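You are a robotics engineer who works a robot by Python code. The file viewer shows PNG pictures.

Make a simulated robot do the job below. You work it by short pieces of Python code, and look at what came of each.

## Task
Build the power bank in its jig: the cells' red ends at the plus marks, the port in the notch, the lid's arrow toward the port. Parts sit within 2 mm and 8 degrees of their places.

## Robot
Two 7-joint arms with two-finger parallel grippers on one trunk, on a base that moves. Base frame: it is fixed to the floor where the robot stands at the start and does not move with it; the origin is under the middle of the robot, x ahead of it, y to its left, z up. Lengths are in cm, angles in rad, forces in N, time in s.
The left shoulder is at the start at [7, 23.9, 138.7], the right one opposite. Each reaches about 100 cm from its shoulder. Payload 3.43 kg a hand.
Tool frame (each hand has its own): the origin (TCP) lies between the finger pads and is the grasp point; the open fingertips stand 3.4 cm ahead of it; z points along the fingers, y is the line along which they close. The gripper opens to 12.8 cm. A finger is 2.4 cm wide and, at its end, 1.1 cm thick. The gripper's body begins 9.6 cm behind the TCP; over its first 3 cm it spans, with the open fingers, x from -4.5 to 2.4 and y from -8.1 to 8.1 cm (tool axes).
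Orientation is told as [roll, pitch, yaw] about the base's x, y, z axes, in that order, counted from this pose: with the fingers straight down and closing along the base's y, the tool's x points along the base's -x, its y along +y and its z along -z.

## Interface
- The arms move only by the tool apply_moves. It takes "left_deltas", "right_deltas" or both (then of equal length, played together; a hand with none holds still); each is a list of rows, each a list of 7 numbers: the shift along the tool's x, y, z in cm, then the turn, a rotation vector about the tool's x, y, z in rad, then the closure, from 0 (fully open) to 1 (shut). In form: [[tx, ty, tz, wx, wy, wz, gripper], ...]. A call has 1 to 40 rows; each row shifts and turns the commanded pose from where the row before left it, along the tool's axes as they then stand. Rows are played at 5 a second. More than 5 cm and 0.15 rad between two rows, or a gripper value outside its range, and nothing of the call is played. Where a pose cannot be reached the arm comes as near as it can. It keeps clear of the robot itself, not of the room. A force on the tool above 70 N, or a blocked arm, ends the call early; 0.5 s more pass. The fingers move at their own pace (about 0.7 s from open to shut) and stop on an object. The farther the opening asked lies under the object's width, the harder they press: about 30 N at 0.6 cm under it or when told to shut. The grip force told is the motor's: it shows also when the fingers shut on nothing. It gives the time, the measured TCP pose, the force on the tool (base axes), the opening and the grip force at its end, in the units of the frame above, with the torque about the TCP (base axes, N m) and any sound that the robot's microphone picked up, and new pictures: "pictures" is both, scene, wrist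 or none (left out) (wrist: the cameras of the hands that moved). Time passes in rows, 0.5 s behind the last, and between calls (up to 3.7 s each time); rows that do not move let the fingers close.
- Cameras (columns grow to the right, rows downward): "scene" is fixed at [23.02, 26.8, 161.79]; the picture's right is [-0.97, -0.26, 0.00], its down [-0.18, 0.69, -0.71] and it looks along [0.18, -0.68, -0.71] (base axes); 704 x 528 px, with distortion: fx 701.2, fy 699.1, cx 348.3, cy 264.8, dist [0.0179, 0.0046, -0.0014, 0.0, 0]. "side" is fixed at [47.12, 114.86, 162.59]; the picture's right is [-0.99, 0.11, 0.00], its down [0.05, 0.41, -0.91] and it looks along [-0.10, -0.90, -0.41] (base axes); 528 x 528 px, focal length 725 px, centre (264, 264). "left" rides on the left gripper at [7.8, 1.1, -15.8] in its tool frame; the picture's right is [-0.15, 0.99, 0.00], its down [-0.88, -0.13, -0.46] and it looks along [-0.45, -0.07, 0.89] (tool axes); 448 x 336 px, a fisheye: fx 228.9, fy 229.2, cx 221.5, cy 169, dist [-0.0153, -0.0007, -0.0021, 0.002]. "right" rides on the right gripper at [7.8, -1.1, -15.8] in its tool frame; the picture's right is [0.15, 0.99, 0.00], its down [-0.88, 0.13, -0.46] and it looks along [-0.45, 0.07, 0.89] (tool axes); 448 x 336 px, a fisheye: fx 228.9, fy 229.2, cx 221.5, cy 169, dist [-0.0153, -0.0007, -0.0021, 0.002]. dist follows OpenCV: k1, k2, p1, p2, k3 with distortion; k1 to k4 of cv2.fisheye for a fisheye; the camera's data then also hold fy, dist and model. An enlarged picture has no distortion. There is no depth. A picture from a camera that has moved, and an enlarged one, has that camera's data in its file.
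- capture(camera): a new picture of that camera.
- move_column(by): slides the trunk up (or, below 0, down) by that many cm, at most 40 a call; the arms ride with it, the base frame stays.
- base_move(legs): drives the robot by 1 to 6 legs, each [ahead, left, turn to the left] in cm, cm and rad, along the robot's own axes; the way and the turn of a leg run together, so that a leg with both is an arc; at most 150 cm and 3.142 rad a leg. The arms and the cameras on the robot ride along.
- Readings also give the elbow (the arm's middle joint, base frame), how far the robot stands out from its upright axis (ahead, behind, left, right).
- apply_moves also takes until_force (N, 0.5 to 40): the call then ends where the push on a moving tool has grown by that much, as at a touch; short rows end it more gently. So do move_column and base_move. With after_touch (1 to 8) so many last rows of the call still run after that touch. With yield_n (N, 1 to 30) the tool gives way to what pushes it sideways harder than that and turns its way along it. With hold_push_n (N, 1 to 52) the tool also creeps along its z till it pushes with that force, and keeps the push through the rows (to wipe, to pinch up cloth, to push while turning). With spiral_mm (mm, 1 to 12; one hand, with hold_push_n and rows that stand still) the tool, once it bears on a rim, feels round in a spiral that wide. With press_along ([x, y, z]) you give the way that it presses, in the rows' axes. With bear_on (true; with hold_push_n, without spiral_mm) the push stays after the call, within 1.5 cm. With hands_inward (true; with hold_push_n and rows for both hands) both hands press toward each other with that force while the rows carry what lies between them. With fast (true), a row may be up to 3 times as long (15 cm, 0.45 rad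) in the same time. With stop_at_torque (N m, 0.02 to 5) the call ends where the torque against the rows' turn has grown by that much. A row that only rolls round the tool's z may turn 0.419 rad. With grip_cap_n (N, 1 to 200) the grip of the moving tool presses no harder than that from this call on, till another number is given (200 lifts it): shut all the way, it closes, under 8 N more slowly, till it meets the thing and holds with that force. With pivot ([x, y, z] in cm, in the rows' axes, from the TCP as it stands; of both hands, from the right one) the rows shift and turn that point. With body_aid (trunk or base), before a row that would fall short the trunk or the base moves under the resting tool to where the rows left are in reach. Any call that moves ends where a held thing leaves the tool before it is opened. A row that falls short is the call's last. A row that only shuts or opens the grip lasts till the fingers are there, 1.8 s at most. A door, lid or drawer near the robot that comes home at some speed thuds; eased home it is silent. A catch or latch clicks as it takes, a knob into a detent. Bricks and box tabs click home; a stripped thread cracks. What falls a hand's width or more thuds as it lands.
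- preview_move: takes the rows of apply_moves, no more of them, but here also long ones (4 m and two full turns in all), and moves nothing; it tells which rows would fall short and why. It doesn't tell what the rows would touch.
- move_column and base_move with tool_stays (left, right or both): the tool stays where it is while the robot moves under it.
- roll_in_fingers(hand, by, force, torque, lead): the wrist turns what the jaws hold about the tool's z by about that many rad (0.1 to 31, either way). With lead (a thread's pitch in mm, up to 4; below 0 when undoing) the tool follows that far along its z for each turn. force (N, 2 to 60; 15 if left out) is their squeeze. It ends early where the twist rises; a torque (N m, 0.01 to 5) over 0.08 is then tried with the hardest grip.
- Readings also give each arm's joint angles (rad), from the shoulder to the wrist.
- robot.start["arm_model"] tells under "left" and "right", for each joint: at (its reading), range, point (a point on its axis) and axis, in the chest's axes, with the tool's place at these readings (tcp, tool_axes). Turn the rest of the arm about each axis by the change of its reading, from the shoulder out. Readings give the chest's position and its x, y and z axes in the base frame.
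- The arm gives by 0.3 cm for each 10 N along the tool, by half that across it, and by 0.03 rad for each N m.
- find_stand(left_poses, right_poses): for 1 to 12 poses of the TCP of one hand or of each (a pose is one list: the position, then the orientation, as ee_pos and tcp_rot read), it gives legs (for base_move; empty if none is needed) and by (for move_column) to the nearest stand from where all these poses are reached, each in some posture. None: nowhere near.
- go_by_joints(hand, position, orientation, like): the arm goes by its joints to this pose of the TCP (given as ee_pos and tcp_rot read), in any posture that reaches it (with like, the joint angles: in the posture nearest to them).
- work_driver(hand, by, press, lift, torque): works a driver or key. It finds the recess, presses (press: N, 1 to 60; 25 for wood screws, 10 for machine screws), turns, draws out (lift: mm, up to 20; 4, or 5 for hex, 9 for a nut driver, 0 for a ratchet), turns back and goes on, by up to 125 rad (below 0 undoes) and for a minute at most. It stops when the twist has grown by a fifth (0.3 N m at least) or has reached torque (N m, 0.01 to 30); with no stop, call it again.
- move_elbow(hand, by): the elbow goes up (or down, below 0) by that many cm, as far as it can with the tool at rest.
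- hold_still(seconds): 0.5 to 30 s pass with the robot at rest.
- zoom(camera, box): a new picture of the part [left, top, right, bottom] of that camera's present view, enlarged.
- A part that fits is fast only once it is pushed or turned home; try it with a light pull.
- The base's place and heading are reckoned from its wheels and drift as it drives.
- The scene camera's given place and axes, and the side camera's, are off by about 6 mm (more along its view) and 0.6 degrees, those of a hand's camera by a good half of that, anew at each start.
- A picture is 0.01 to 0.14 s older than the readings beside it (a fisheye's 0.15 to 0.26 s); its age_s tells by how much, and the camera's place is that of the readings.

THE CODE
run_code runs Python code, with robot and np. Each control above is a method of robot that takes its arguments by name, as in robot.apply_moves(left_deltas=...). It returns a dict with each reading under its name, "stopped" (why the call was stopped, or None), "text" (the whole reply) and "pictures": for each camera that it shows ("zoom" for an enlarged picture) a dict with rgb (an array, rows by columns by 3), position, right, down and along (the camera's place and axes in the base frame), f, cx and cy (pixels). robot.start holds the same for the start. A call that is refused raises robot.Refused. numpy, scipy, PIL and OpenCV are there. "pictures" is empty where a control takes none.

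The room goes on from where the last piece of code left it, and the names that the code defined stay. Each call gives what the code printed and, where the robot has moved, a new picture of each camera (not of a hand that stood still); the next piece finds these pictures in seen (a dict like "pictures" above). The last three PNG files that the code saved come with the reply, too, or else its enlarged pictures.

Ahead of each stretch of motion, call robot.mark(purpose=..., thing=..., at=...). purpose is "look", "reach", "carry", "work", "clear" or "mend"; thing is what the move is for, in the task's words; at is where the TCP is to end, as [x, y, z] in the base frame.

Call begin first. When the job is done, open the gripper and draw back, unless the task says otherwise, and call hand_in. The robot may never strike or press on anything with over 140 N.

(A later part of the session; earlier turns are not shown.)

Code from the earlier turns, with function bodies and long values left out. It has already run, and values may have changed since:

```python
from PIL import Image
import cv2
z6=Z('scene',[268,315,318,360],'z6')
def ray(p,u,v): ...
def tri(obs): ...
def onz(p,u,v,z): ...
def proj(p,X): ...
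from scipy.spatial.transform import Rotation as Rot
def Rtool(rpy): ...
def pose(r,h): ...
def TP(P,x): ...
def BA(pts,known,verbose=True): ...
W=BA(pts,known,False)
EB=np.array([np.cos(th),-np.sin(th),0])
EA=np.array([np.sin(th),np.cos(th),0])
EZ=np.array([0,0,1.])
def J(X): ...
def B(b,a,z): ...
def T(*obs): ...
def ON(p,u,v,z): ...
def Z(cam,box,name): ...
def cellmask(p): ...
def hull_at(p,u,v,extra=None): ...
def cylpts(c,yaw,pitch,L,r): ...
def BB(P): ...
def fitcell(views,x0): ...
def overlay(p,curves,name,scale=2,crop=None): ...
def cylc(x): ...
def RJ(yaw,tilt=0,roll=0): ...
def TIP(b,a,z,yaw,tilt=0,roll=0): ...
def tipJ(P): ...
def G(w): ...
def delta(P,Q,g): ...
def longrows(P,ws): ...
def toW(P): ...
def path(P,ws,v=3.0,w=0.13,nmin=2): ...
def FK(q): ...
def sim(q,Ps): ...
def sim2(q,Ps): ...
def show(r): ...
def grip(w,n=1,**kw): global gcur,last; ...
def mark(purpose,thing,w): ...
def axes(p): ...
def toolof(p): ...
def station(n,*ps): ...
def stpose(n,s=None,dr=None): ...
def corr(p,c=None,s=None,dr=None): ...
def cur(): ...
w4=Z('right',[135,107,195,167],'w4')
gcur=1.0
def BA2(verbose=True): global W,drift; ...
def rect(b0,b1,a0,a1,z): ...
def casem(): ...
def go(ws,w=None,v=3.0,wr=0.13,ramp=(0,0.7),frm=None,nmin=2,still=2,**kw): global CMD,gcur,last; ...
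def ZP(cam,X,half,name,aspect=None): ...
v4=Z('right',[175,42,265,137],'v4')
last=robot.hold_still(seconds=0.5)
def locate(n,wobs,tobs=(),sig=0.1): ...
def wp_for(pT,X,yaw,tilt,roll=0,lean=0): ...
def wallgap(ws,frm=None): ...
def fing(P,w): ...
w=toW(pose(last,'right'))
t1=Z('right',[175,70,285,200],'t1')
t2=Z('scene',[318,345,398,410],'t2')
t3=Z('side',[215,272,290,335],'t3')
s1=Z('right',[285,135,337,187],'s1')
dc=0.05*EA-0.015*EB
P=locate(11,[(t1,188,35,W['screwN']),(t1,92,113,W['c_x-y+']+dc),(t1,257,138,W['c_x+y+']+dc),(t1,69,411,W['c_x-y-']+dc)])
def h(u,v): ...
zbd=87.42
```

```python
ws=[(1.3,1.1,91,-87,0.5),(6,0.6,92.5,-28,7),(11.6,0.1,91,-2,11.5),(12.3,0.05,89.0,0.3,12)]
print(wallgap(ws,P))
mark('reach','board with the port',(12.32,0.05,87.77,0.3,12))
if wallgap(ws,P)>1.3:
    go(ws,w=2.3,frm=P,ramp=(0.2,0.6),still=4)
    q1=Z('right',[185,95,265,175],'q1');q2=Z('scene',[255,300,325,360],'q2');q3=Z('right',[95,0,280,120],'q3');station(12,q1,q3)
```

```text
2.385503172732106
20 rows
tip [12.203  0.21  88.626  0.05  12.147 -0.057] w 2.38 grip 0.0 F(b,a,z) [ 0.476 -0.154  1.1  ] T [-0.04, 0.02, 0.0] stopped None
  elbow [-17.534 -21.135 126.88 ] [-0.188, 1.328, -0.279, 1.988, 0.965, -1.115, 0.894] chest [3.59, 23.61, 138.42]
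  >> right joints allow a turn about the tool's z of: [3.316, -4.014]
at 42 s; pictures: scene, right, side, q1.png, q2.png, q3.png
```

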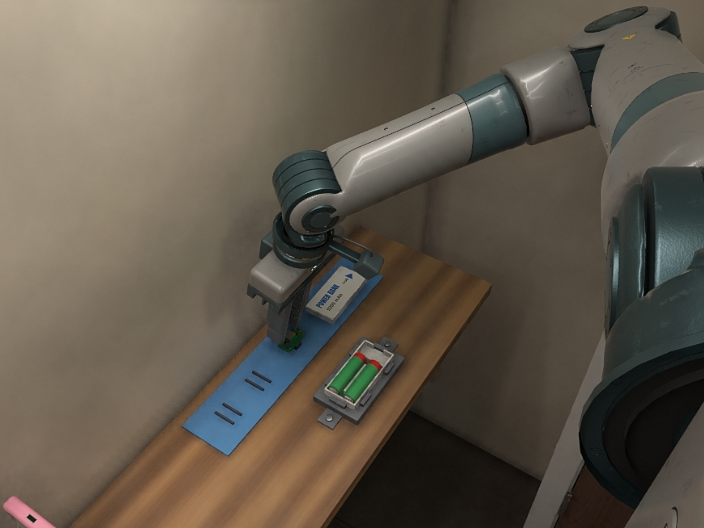

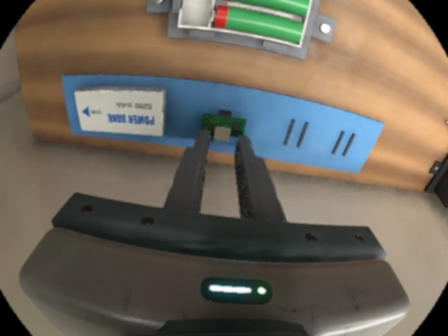

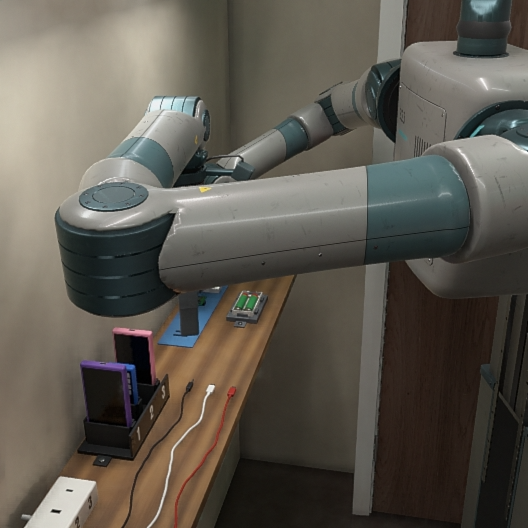

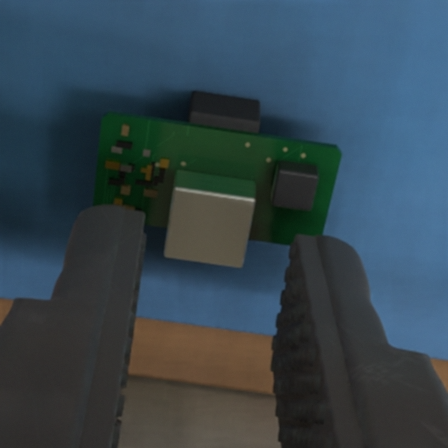

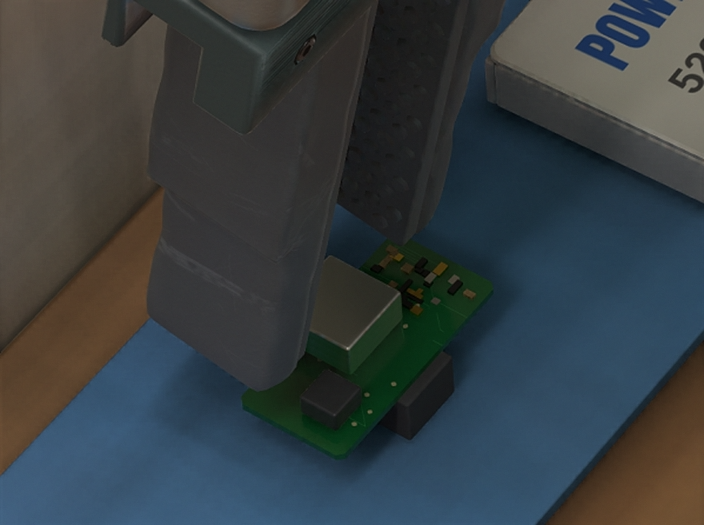

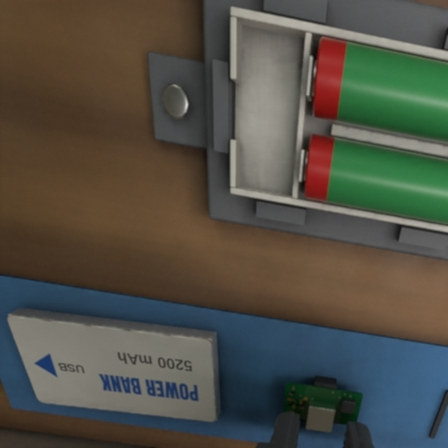

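```python
DOT={'d1':B(10.236,1.419,87.344),'d2':B(10.172,1.102,87.35),'d3':B(10.415,0.857,87.35),'d4':B(10.205,0.446,87.33),'d5':B(10.731,-0.577,87.335)}
P=locate(12,[(q3,175,101,W['screwF']),(q3,230,7,W['c_x-y-']+dc),(q3,230,193,W['c_x+y-']+dc),(q1,303,156,DOT['d1']),(q1,285,149.5,DOT['d2']),(q1,268,160,DOT['d3']),(q1,247.5,145,DOT['d4']),(q1,183,164,DOT['d5'])],[(q2,404,245,[1.2,-1.19,3.4]),(q2,306,357,[1.2,1.19,3.4])])
print([J(TP(P,x)) for x in([1.2,-1.19,3.4],[1.2,1.19,3.4])])
print(T((q2,404,245),(q1,145,211)),T((q2,306,357),(q1,295,234)))
print('bay',[ON(q3,*q,88.28) for q in[(237,78),(236,141),(306,34),(293,195),(238,17),(238,187)]])
```

```text
loc [12.224  0.186 88.784 -0.077 12.135  0.024] d [ 0.077 -0.05   0.048] res [-0.4  0.7  1.  -1.2  1.  -0.6 -0.4 -0.1 -0.2  0.2 -0.1  0.4 -0.9  0.3 -0.5  0.3 -0.6  2.   1.6 -3.   0.8 -0.5  0.5 -0.4 -0.  -1.1]
[array([11.049, -1.002, 88.532]), array([11.052,  1.378, 88.531])]
(array([11.076, -1.101, 88.509]), [0.02, 0.02]) (array([11.115,  1.44 , 88.401]), [0.02, 0.02])
bay [array([-0.752, -4.505, 88.28 ]), array([ 0.807, -4.52 , 88.28 ]), array([-2.005, -2.414, 88.28 ]), array([ 2.034, -2.398, 88.28 ]), array([-2.061, -4.492, 88.28 ]), array([ 2.092, -4.433, 88.28 ])]
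at 42 s; pictures: none, as the robot has not moved
```

```python
go([(12.34,0.06,88.4,0.3,12.1),(12.36,0.05,87.82,0.3,12.1)],v=0.4,frm=P,still=3)
q1=Z('right',[185,95,265,175],'q1');q2=Z('scene',[255,300,325,360],'q2');q3=Z('right',[95,0,280,120],'q3');station(13,q1,q3)
```

```text
7 rows
tip [12.228 -0.144 87.915  0.565 12.089 -0.057] w 2.38 grip 0.0 F(b,a,z) [ 0.446 -0.376 -0.6  ] T [-0.02, 0.01, 0.01] stopped None
  elbow [-17.519 -21.024 126.46 ] [-0.185, 1.316, -0.29, 1.965, 0.962, -1.105, 0.867] chest [3.58, 23.61, 138.43]
  >> right joints allow a turn about the tool's z of: [5.236, -4.014]
at 43 s; pictures: scene, right, side, q1.png, q2.png, q3.png
```

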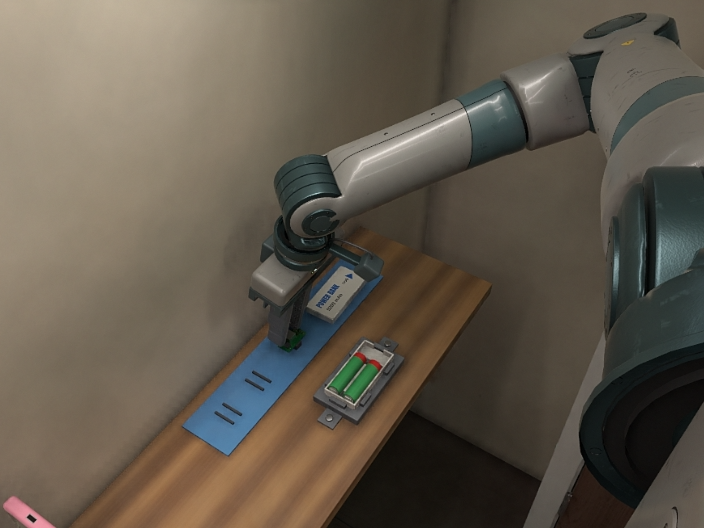

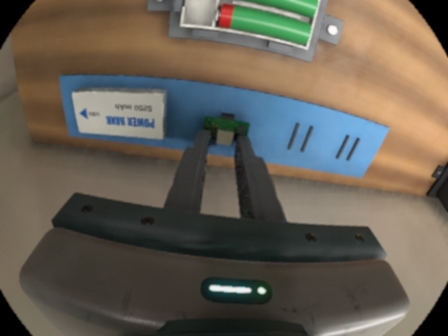

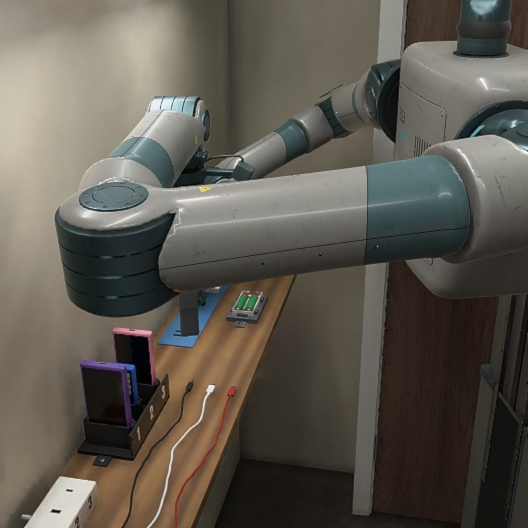

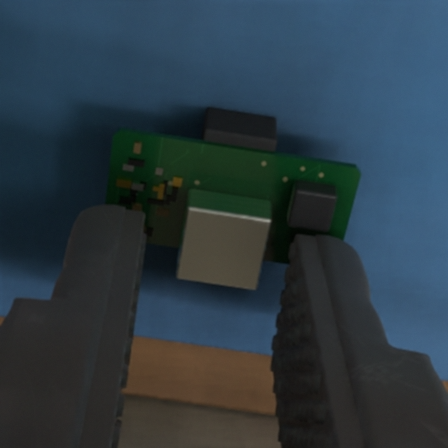

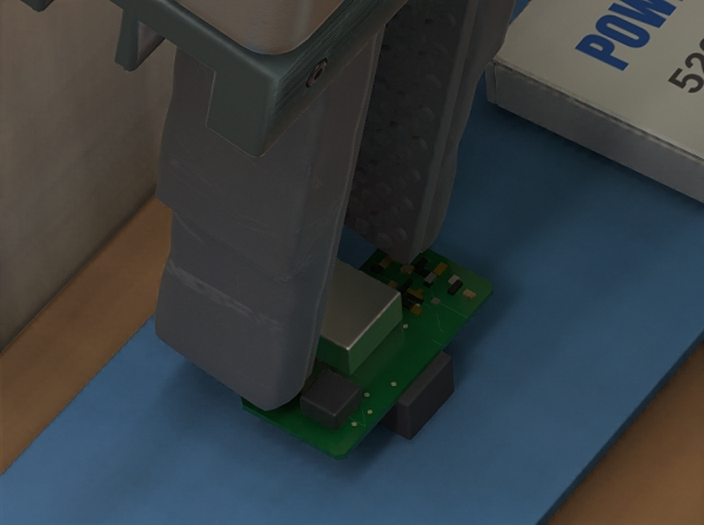

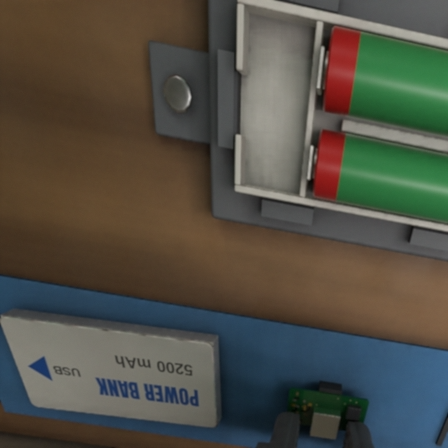

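```python
P=locate(13,[(q3,177,93,W['screwF']),(q3,235,191,W['c_x+y-']+dc),(q1,320.5,175,DOT['d1']),(q1,302.5,168.5,DOT['d2']),(q1,285,179,DOT['d3']),(q1,263.5,163.5,DOT['d4']),(q1,196.5,182.5,DOT['d5'])],[(q2,412,267,[1.2,-1.25,3.4]),(q2,313,379,[1.2,1.25,3.4])])
print([J(TP(P,x)) for x in([1.2,-1.19,3.4],[1.2,1.19,3.4])])
print(T((q2,412,267),(q1,145,211)),T((q2,313,379),(q1,295,234)))
```

```text
loc [12.355 -0.043 87.952  0.543 12.086  0.04 ] d [ 0.1   -0.018 -0.03 ] res [ 0.1  0.   0.9 -1.4 -0.1  0.3 -0.2  0.5 -0.2  0.7 -0.7  0.5 -0.5  0.4 -1.2  0.2  0.6 -2.6  1.  -0.2 -0.3 -0.1 -0.2 -0.8]
[array([11.193, -1.244, 87.702]), array([11.17 ,  1.136, 87.7  ])]
(array([11.174, -1.341, 87.701]), [0.01, 0.01]) (array([11.235,  1.202, 87.544]), [0.04, 0.04])
at 43 s; pictures: none, as the robot has not moved
```

```python
Q=TIP(12.355,0.04,87.79,0.5,12.09,0.04)
last=robot.apply_moves(right_deltas=[[float(x) for x in delta(P,Q,gcur)],[0,0,0,0,0,0,gcur],[0,0,0,0,0,0,1.0],[0,0,0,0,0,0,1.0],[0,0,0,0,0,0,1.0]],grip_cap_n=12);gcur=1.0;CMD=Q;show(last)
q1=Z('right',[185,95,265,175],'q1');q2=Z('scene',[255,300,325,360],'q2');q3=Z('right',[95,0,280,120],'q3');station(14,q1,q3)
```

```text
tip [12.293 -0.055 87.713  0.565 11.918 -0.057] w 1.32 grip 11.8 F(b,a,z) [0.505 0.067 0.8  ] T [-0.04, -0.02, -0.01] stopped None
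  elbow [-17.622 -20.817 126.11 ] [-0.182, 1.312, -0.291, 1.963, 0.965, -1.107, 0.864] chest [3.58, 23.62, 138.43]
  >> right joints allow a turn about the tool's z of: [5.236, -4.014]
at 45 s; pictures: scene, right, side, q1.png, q2.png, q3.png
```

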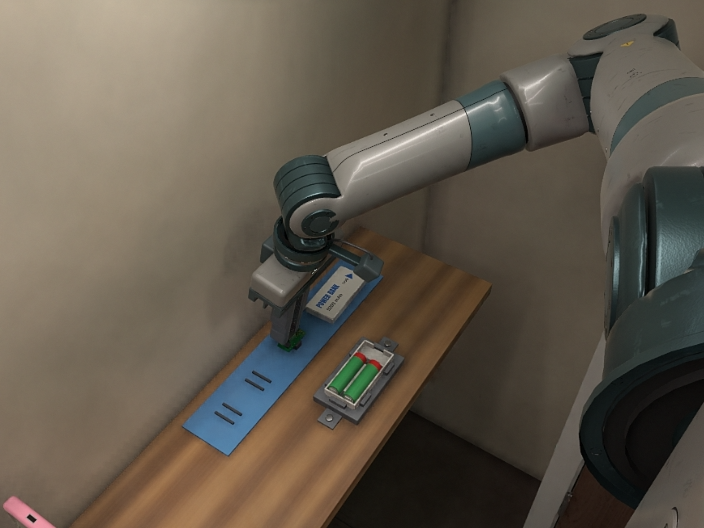

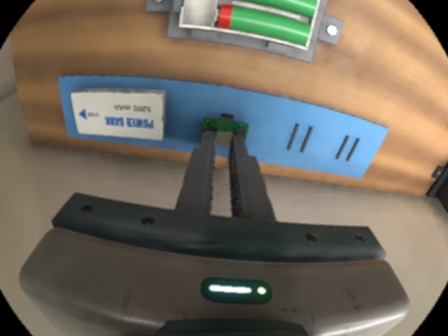

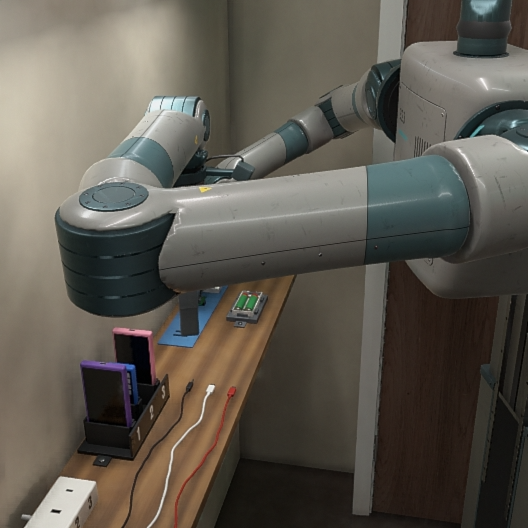

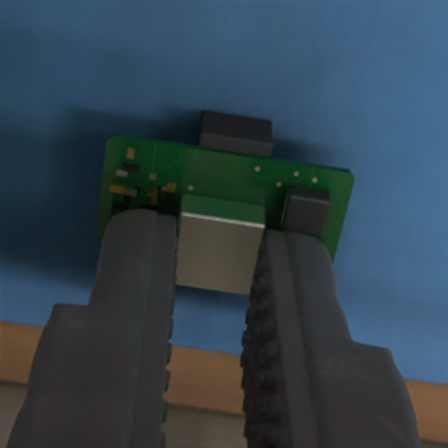

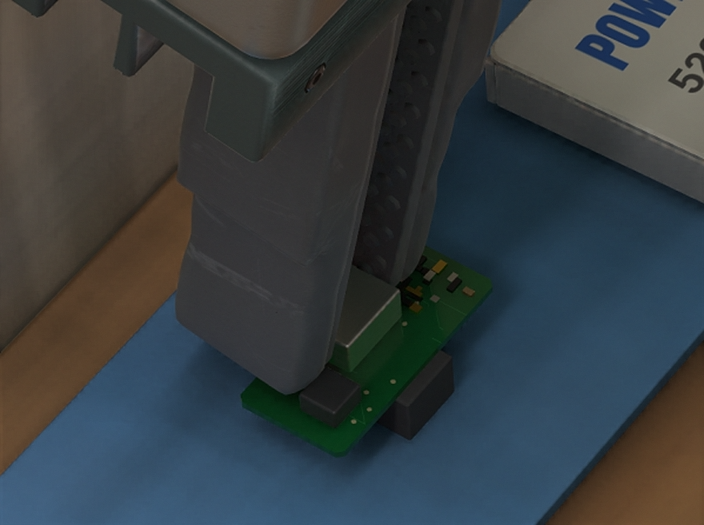

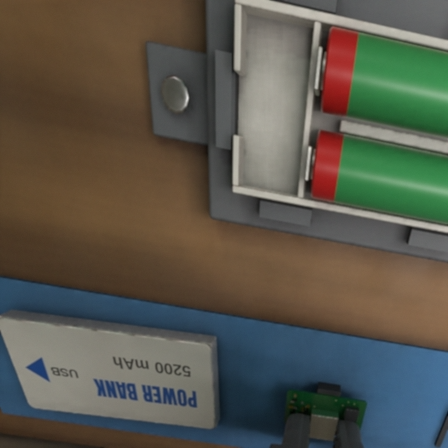

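```python
sh=0.02*EB+0.03*EZ
P=locate(14,[(q3,175,94,W['screwF']),(q3,233,192,W['c_x+y-']+dc),(q1,314.5,180,DOT['d1']+sh),(q1,296.5,174,DOT['d2']+sh),(q1,279,184.5,DOT['d3']+sh),(q1,257,169,DOT['d4']+sh),(q1,190,188,DOT['d5']+sh)])
RJ0=np.stack([EB,EA,EZ],1)
Bd0=(B(10.99,0.05,87.36),RJ0@Rot.from_euler('z',0.3,degrees=True).as_matrix())
DB={k:Bd0[1].T@(v-Bd0[0]) for k,v in DOT.items()}
BdT=(P[1].T@(Bd0[0]+sh-P[0]),P[1].T@Bd0[1])
def tool_for(objT,X,yaw):
    Ro=RJ0@Rot.from_euler('z',yaw,degrees=True).as_matrix();R=Ro@objT[1].T
    return toW((B(*X)-R@objT[0],R))
wf=tool_for(BdT,(0.02,-3.48,89.1),-90);print(wf)
ws=[(12.1,0,90,0,12),(8,-1.8,92.2,-22,12),(1.3,-4.5,92,-76,12),wf]
print(wallgap(ws,P))
mark('carry','board with the port',tool_for(BdT,(0.02,-3.46,88.0),-90))
if wallgap(ws,P)>1.2:
    go(ws,frm=P,still=4)
    p1=Z('right',[185,90,265,170],'p1');p2=Z('scene',[345,325,405,378],'p2');p3=Z('right',[150,0,300,160],'p3');station(15,p1,p3)
```

```text
loc [12.293  0.038 87.941  0.522 11.897 -0.227] d [ 0.1   -0.096 -0.047] res [-0.1  0.9  0.8 -0.9 -0.   0.1 -0.1 -0.1 -0.2  0.1 -0.3  0.  -0.  -0.   1.  -1.  -0.5 -0.1 -0.3 -0.1]
[  0.001  -4.763  89.651 -89.778  11.897  -0.227]
2.4243554063299015
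20 rows
tip [ -0.158  -4.939  89.434 -89.618  11.975  -0.344] w 1.32 grip 12.1 F(b,a,z) [0.66  0.543 0.8  ] T [0.01, 0.0, 0.06] stopped None
  elbow [-15.867 -21.59  135.94 ] [-0.424, 1.562, -0.325, 2.183, 0.956, -1.171, 2.714] chest [3.57, 23.61, 138.43]
  >> right joints allow a turn about the tool's z of: [1.047, -5.585]
at 49 s; pictures: scene, right, side, p1.png, p2.png, p3.png
```

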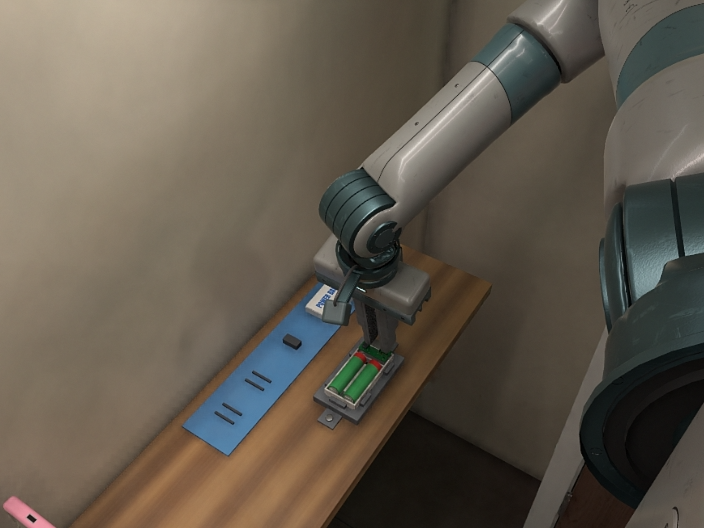

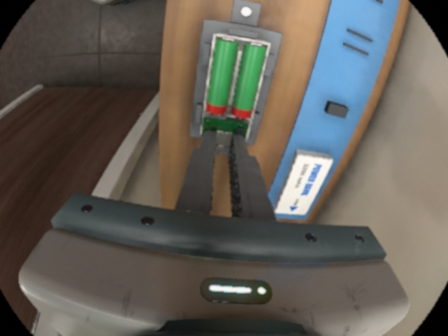

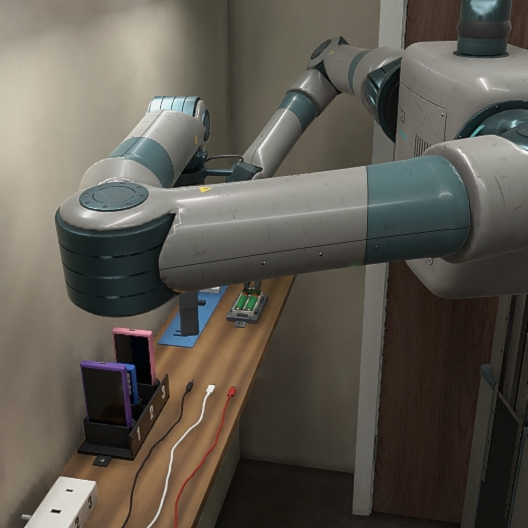

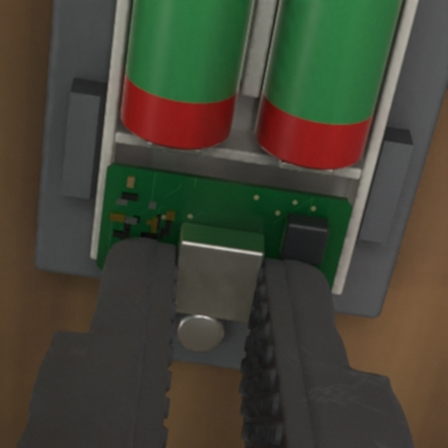

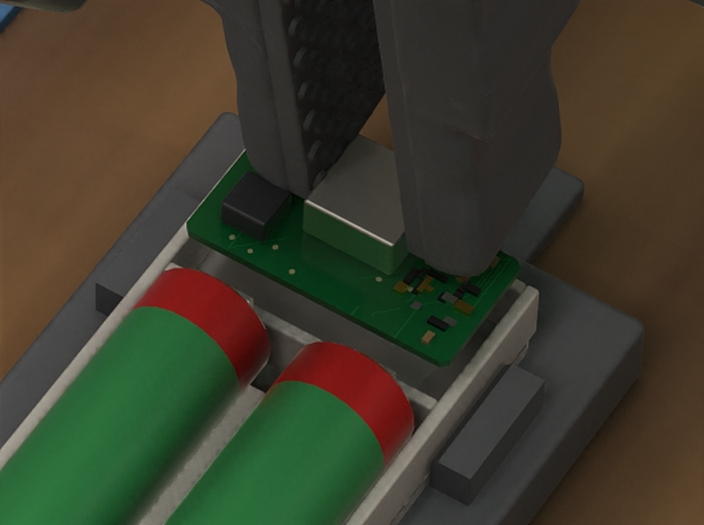

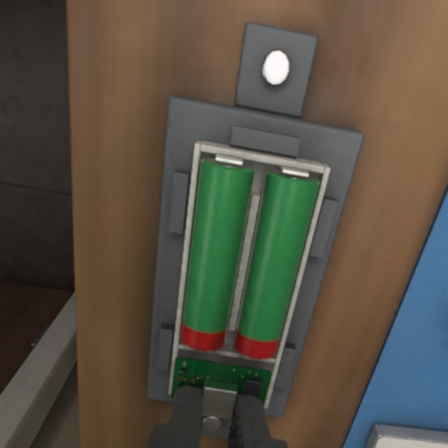

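```python
DT={k:TP(BdT,v) for k,v in DB.items()}
def objpose(P,oT):
    X=TP(P,oT[0]);R=RJ0.T@P[1]@oT[1];return np.r_[J(X),Rot.from_matrix(R).as_euler('ZYX',degrees=True)]
p4=Z('side',[228,278,278,322],'p4')
sc=dict(d1=(232,237),d2=(249.5,251),d3=(275,247),d4=(292,271.5),d5=(378,279))
hd=dict(d1=(313.5,208.5),d2=(295,202.5),d3=(277.5,213),d4=(256,197.5),d5=(189.5,216.5))
P=locate(15,[(p3,276,67.5,W['screwN']),(p1,201,333,W['screwF']),(p3,196,142,W['c_x-y+']+dc),(p3,331,167,W['c_x+y+']+dc),(p1,91,259,W['c_x-y-']+dc),(p1,341,295,W['c_x+y-']+dc)],[(p2,*sc[k],DT[k]) for k in sc])
print('board',objpose(P,BdT))
for k in sc: print(k,T((p2,*sc[k]),(p1,*hd[k])),J(TP(P,DT[k])))
print('case',ON(p2,539,291,88.31),ON(p1,91,259,88.31),ON(p1,341,295,88.31),'rib',ON(p1,116,141,88.26),ON(p1,359,178,88.26),ON(p2,437,400,88.26))
```

```text
loc [ -0.051  -4.749  89.608 -89.609  11.98   -0.464] d [ 0.195 -0.045  0.139] res [ 0.4  0.4 -0.6  0.2 -0.4  0.5 -0.3 -0.2 -0.3 -0.8 -0.4 -0.8  0.4  0.6  0.4  0.4  0.3  0.4  0.6  0.6  0.8  0.6  2.  -0.5  1.4  0.1 -0.1 -0.2]
board [ -0.035  -3.466  89.055 -89.783  -0.082   0.233]
d1 (array([ 1.31 , -2.641, 89.171]), [0.0, 0.0]) [ 1.336 -2.714 89.044]
d2 (array([ 0.993, -2.584, 89.16 ]), [0.0, 0.0]) [ 1.019 -2.65  89.048]
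d3 (array([ 0.746, -2.822, 89.164]), [0.0, 0.0]) [ 0.773 -2.893 89.048]
d4 (array([ 0.348, -2.612, 89.146]), [0.0, 0.0]) [ 0.363 -2.682 89.026]
d5 (array([-0.674, -3.125, 89.163]), [0.0, 0.0]) [-0.661 -3.207 89.027]
case [-2.248 -4.716 88.31 ] [-2.24  -4.724 88.31 ] [ 2.306 -4.712 88.31 ] rib [-2.046 -2.429 88.26 ] [ 2.094 -2.42  88.26 ] [-2.03  -2.461 88.26 ]
at 49 s; pictures: p4.png
```

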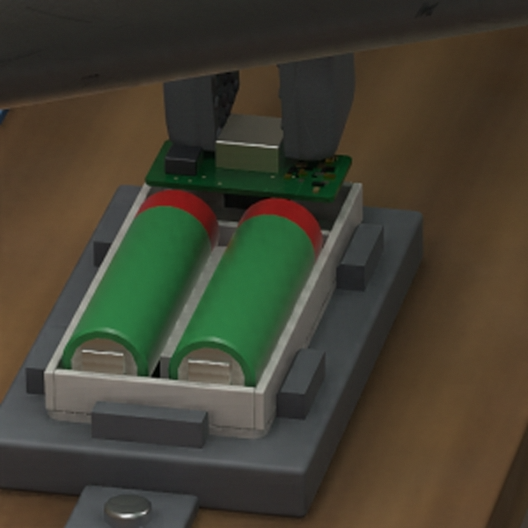

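```python
sdv=dict(d1=(161,175),d2=(175,180),d3=(190,176),d4=(205,183),d5=(269,181))
E_=[]
for k in sc:
    X,r_=T((p2,*sc[k]),(p1,*hd[k]),(p4,*sdv[k]));E_.append(X-J(TP(P,DT[k])));print(k,X,r_,proj(corr(p4),TP(P,DT[k])))
print(np.mean(E_,0))
def boardc(P): 
    return [np.array([TP(P,TP(BdT,[x,y,0])) for x,y in[(-.99,-2.03),(.99,-2.03),(.99,2.03),(-.99,2.03),(-.99,-2.03)]])]
overlay(p4,boardc(P)+[c+dc for c in casem()],'o1')
```

```text
d1 [ 1.424 -2.64  89.162] [0.11, 0.11, 0.22] [[176.015 180.52 ]]
d2 [ 1.118 -2.614 89.096] [0.1, 0.12, 0.21] [[189.845 183.004]]
d3 [ 0.862 -2.848 89.104] [0.09, 0.11, 0.2] [[203.789 178.964]]
d4 [ 0.469 -2.636 89.085] [0.1, 0.11, 0.21] [[220.372 186.03 ]]
d5 [-0.616 -3.221 88.987] [0.02, 0.05, 0.05] [[273.102 179.226]]
[0.086 0.037 0.048]
at 49 s; pictures: o1.png
```

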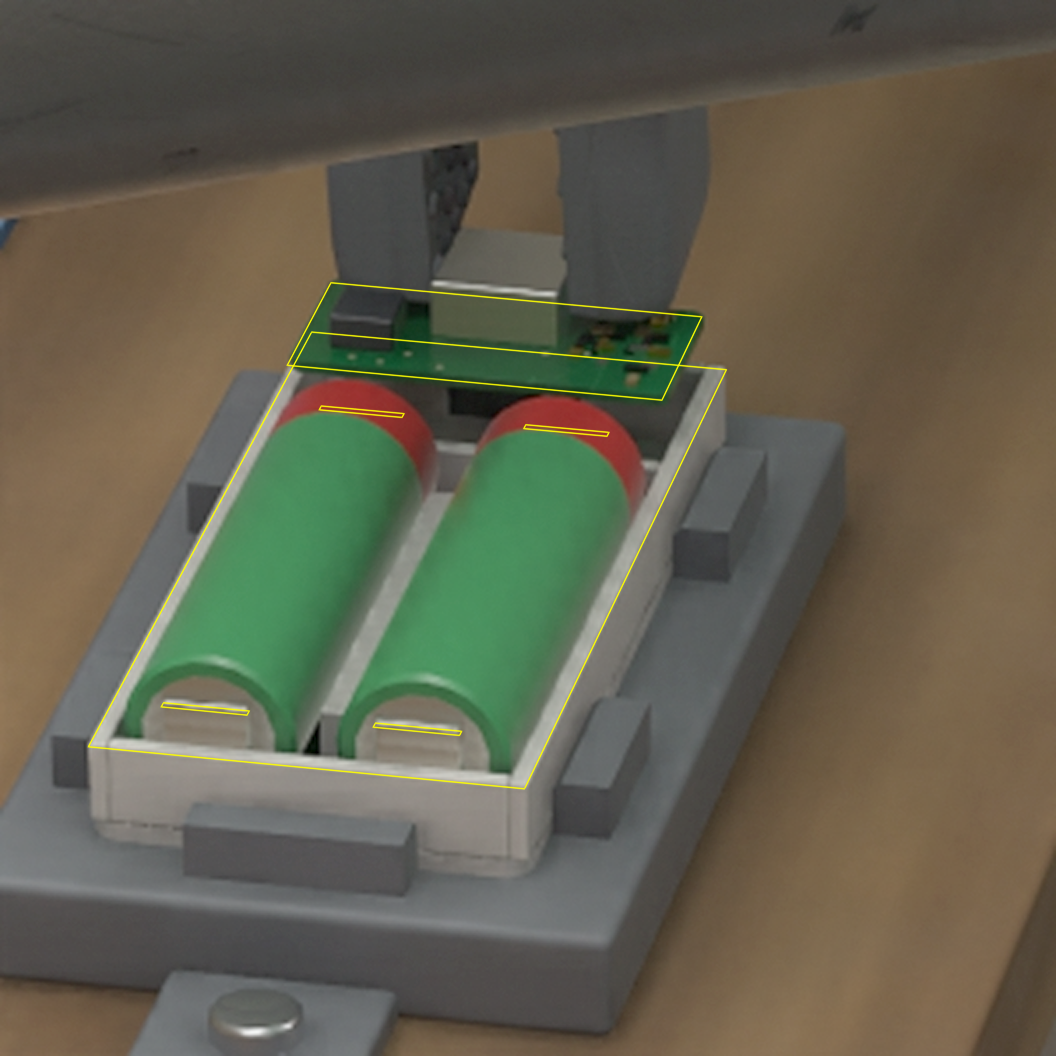

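```python
w0=toW(P)
go([w0+[.07,-.05,-.52,-.2,0,0.2]],v=0.25,frm=P,still=3)
p1=Z('right',[185,90,265,170],'p1');p3=Z('right',[150,0,300,160],'p3');p2=Z('scene',[345,325,405,378],'p2');station(16,p1,p3)
p4=robot.zoom(camera='side',box=[228,278,278,322])['pictures']['zoom'];p4['cam']='side'
Image.fromarray(np.hstack([p2['rgb'],p4['rgb'][:525]])).save('p2.png')
```

```text
6 rows
tip [ -0.086  -4.843  88.883 -90.019  11.918  -0.229] w 1.32 grip 11.2 F(b,a,z) [-0.314 -0.319  0.1  ] T [0.02, -0.03, 0.02] stopped None
  elbow [-16.47  -22.483 134.66 ] [-0.412, 1.527, -0.319, 2.169, 0.953, -1.196, 2.697] chest [3.57, 23.61, 138.43]
  >> right joints allow a turn about the tool's z of: [1.047, -5.585]
at 50 s; pictures: scene, right, side, p1.png, p3.png, p2.png
```

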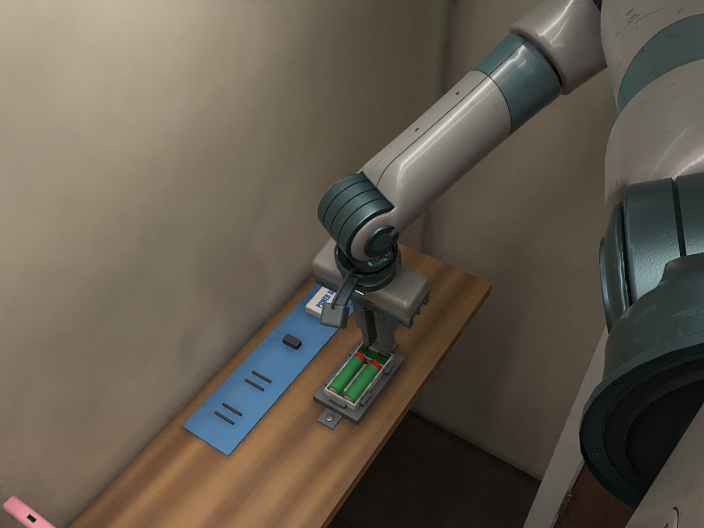

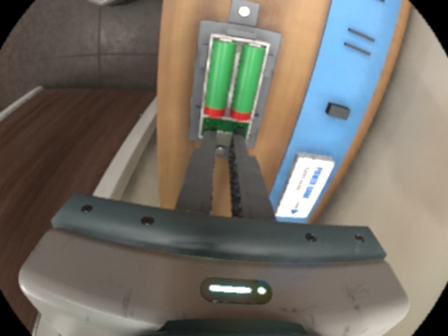

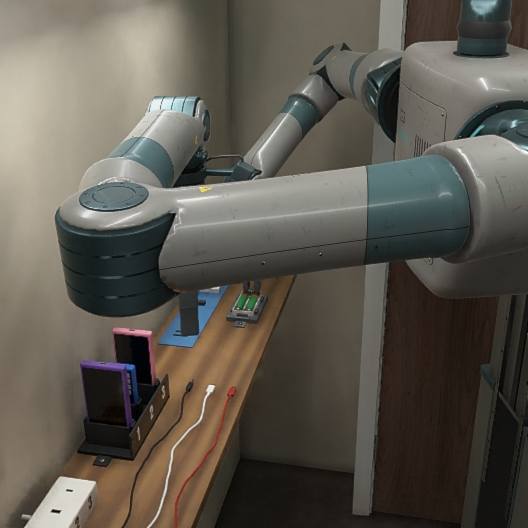

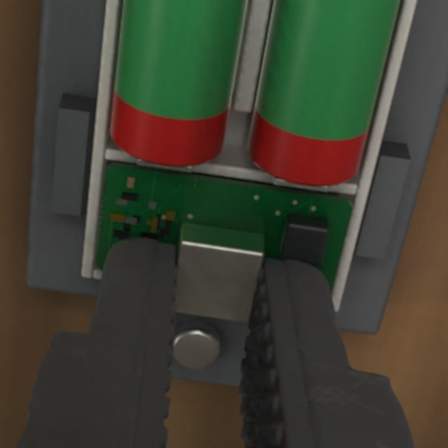

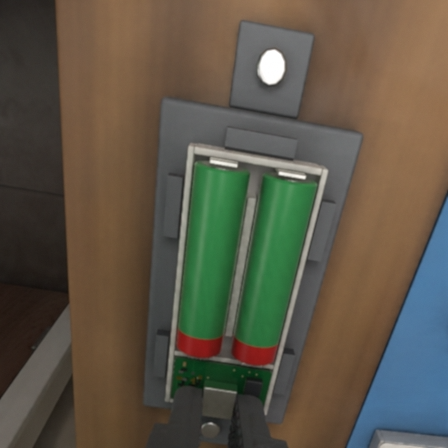

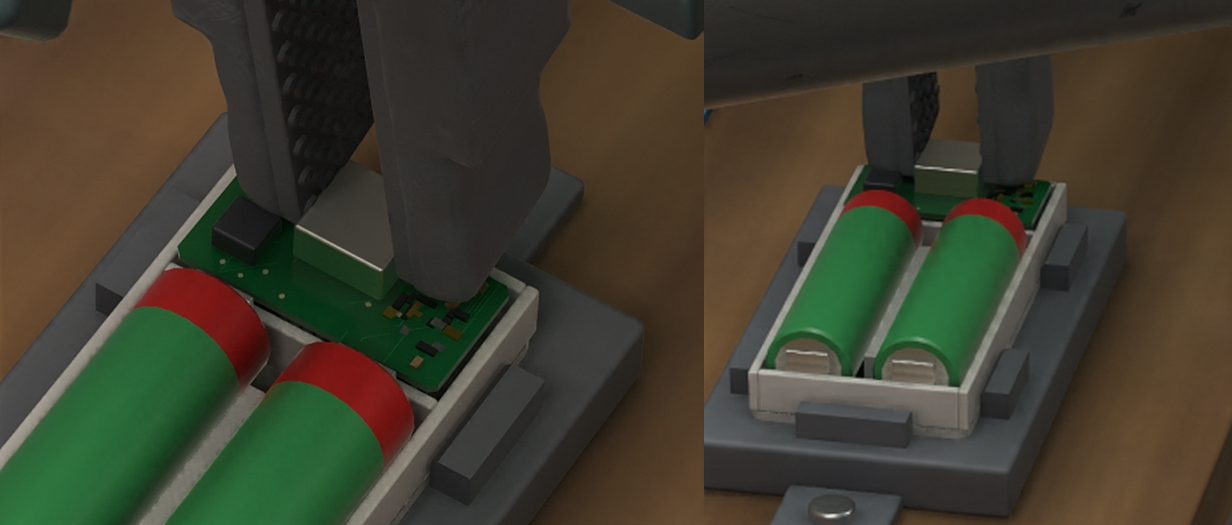

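```python
sc=dict(d1=(222,261.5),d2=(240,275),d3=(265,271.5),d4=(282,296),d5=(368.5,304))
P=locate(16,[(p3,271.5,67,W['screwN']),(p1,196,348.5,W['screwF']),(p3,189,144,W['c_x-y+']+dc),(p3,328,168,W['c_x+y+']+dc),(p1,83,277,W['c_x-y-']+dc),(p1,339,311,W['c_x+y-']+dc)],[(p2,*sc[k],DT[k]) for k in sc])
print('board',objpose(P,BdT))
print(np.mean([T((p2,*sc[k]),(p1,*hd[k]))[0]-J(TP(P,DT[k])) for k in sc],0))
overlay(p4,boardc(P)+[casem()[0]+dc],'o1',4,[110,120,390,250]);overlay(p1,boardc(P)+[casem()[0]+dc],'o2',3,[60,120,390,340])
```

```text
loc [  0.043  -4.729  89.041 -90.118  11.906  -0.368] d [ 0.367 -0.027  0.044] res [ 0.   0.4 -0.1  1.  -0.2  0.8  0.   0.3 -0.7 -0.8 -1.1 -0.5  1.   0.1  0.8  0.1  0.9 -0.   1.   0.2  0.8  0.2  3.7 -0.3  0.4 -0.2 -0.2 -0.3]
board [  0.07   -3.446  88.49  -90.311  -0.009   0.138]
[-0.015  0.076  0.108]
at 50 s; pictures: o1.png, o2.png
```

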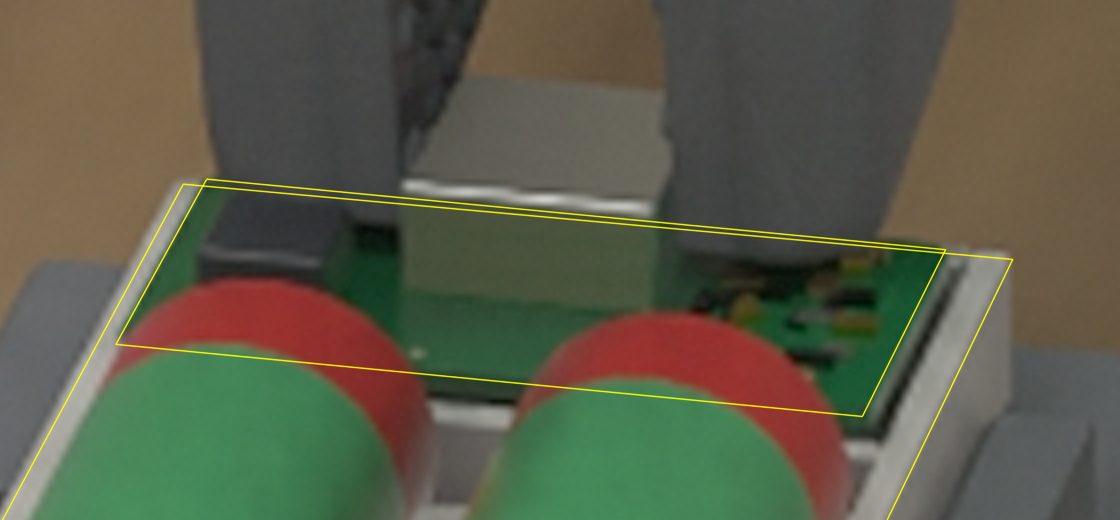

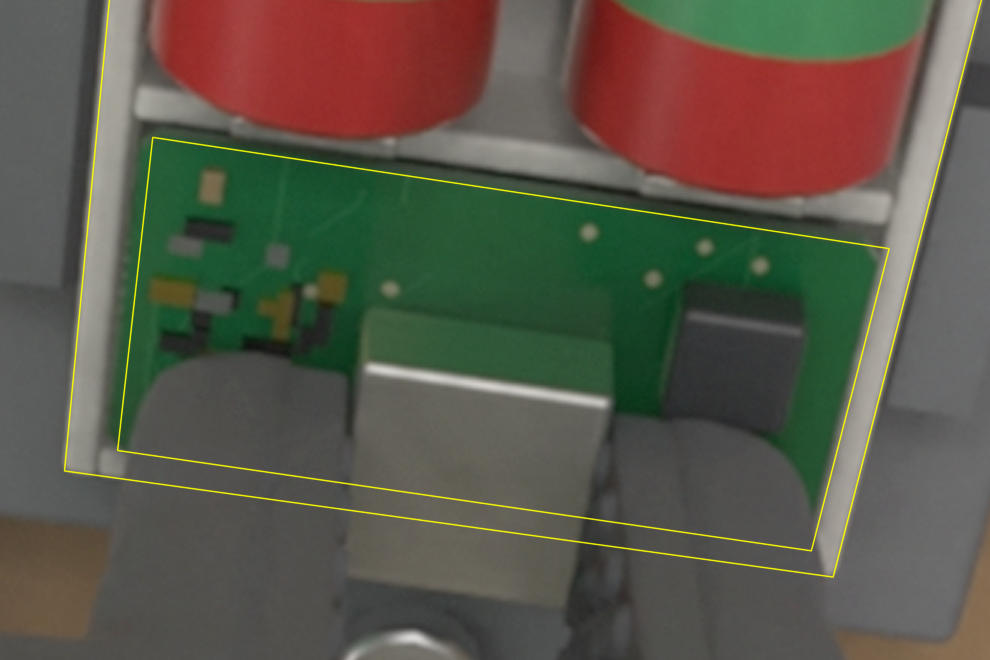

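```python
w0=toW(P)
go([w0+[-.03,-.035,-.1,0.1,0,0],w0+[-.03,-.04,-.64,0.15,0,0]],v=0.15,frm=P,until_force=3.5)
p1=Z('right',[185,90,265,170],'p1');p2=Z('scene',[345,325,405,378],'p2');p4=Z('side',[228,278,278,322],'p4');station(17,p1)
```

```text
8 rows
tip [ -0.13   -4.869  88.703 -90.019  11.918  -0.229] w 1.32 grip 11.8 F(b,a,z) [0.095 0.032 1.8  ] T [-0.04, 0.0, 0.03] stopped stopped in row 5 (right hand): the force on the tool changed by as much as was asked; the commanded pose now lies on the row's line, as far along as the tool got
  elbow [-15.963 -22.204 134.7  ] [-0.414, 1.524, -0.321, 2.166, 0.949, -1.196, 2.695] chest [3.57, 23.63, 138.42]
  >> right joints allow a turn about the tool's z of: [1.047, -5.585]
  >> stopped in row 5 (right hand): the force on the tool changed by as much as was asked; the commanded pose now lies on the row's line, as far along as the tool got
at 52 s; pictures: scene, side, p1.png, p2.png, p4.png
```

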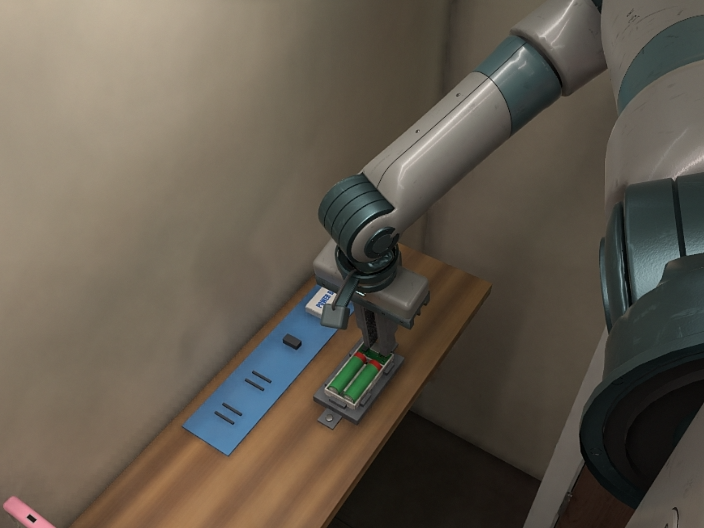

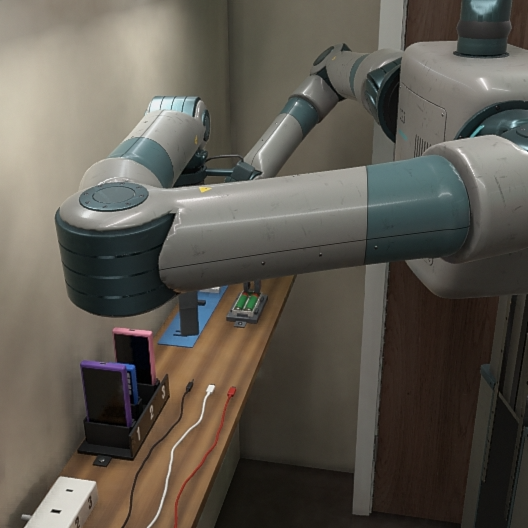

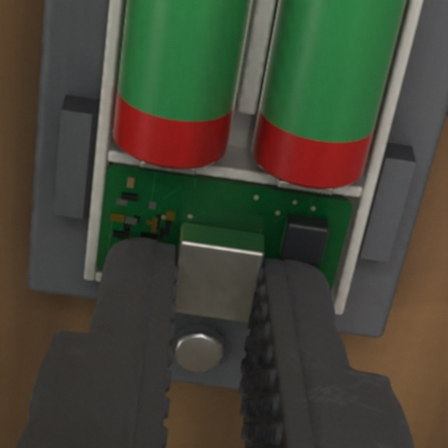

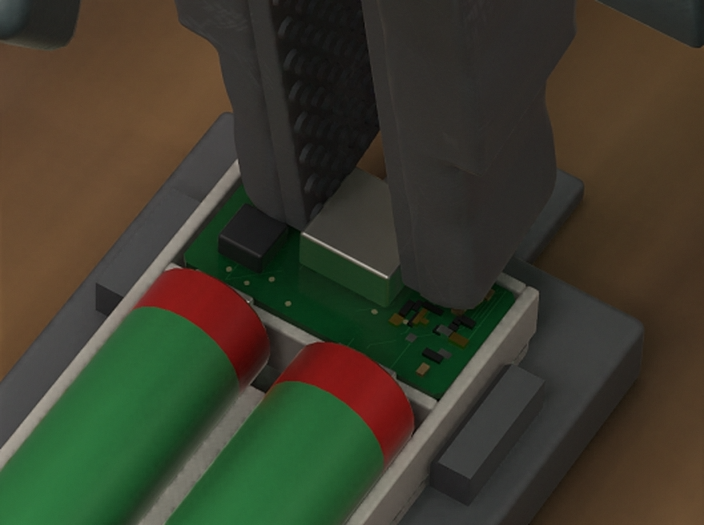

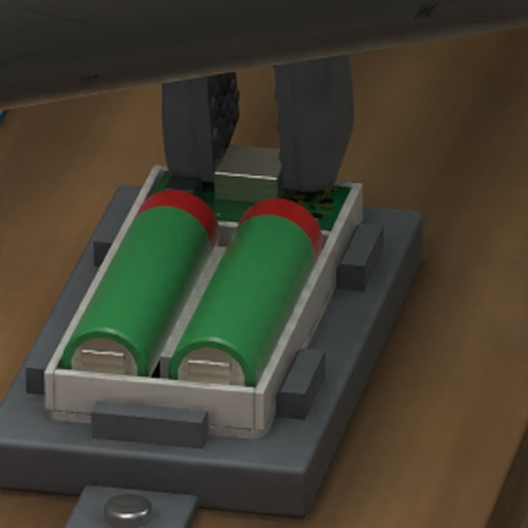

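```python
sc=dict(d1=(228.5,269),d2=(246.5,283),d3=(271,279),d4=(288,303.5),d5=(374.5,311.5))
P=locate(17,[(p1,199,351.5,W['screwF']),(p1,84.5,279.5,W['c_x-y-']+dc),(p1,343,315,W['c_x+y-']+dc)],[(p2,*sc[k],DT[k]) for k in sc],sig=0.2)
print('board',objpose(P,BdT))
print(np.mean([T((p2,*sc[k]),(p1,*hd[k]))[0]-J(TP(P,DT[k])) for k in sc],0))
def ZB(cam,box,name,sc_=2,g=.65):
    p=Z(cam,box,name);Image.fromarray(cv2.resize((255*(p['rgb']/255.)**g).astype(np.uint8),None,fx=sc_,fy=sc_,interpolation=cv2.INTER_CUBIC)).save(name+'.png');return p
p5=ZB('right',[195,98,255,150],'p5');p6=ZB('scene',[356,338,398,370],'p6')
```

```text
loc [ -0.025  -4.73   88.935 -90.05   11.97   -0.368] d [ 0.173 -0.088  0.138] res [-0.   1.2  0.4 -0.2 -1.  -0.6  0.3 -0.   0.  -0.2  0.3 -0.1  0.4  0.1  0.2  0.1  0.9 -0.4  0.7 -0.2  0.1 -0. ]
board [  0.001  -3.448  88.382 -90.243  -0.072   0.138]
[-0.011  0.033  0.044]
at 52 s; pictures: p5.png, p6.png
```

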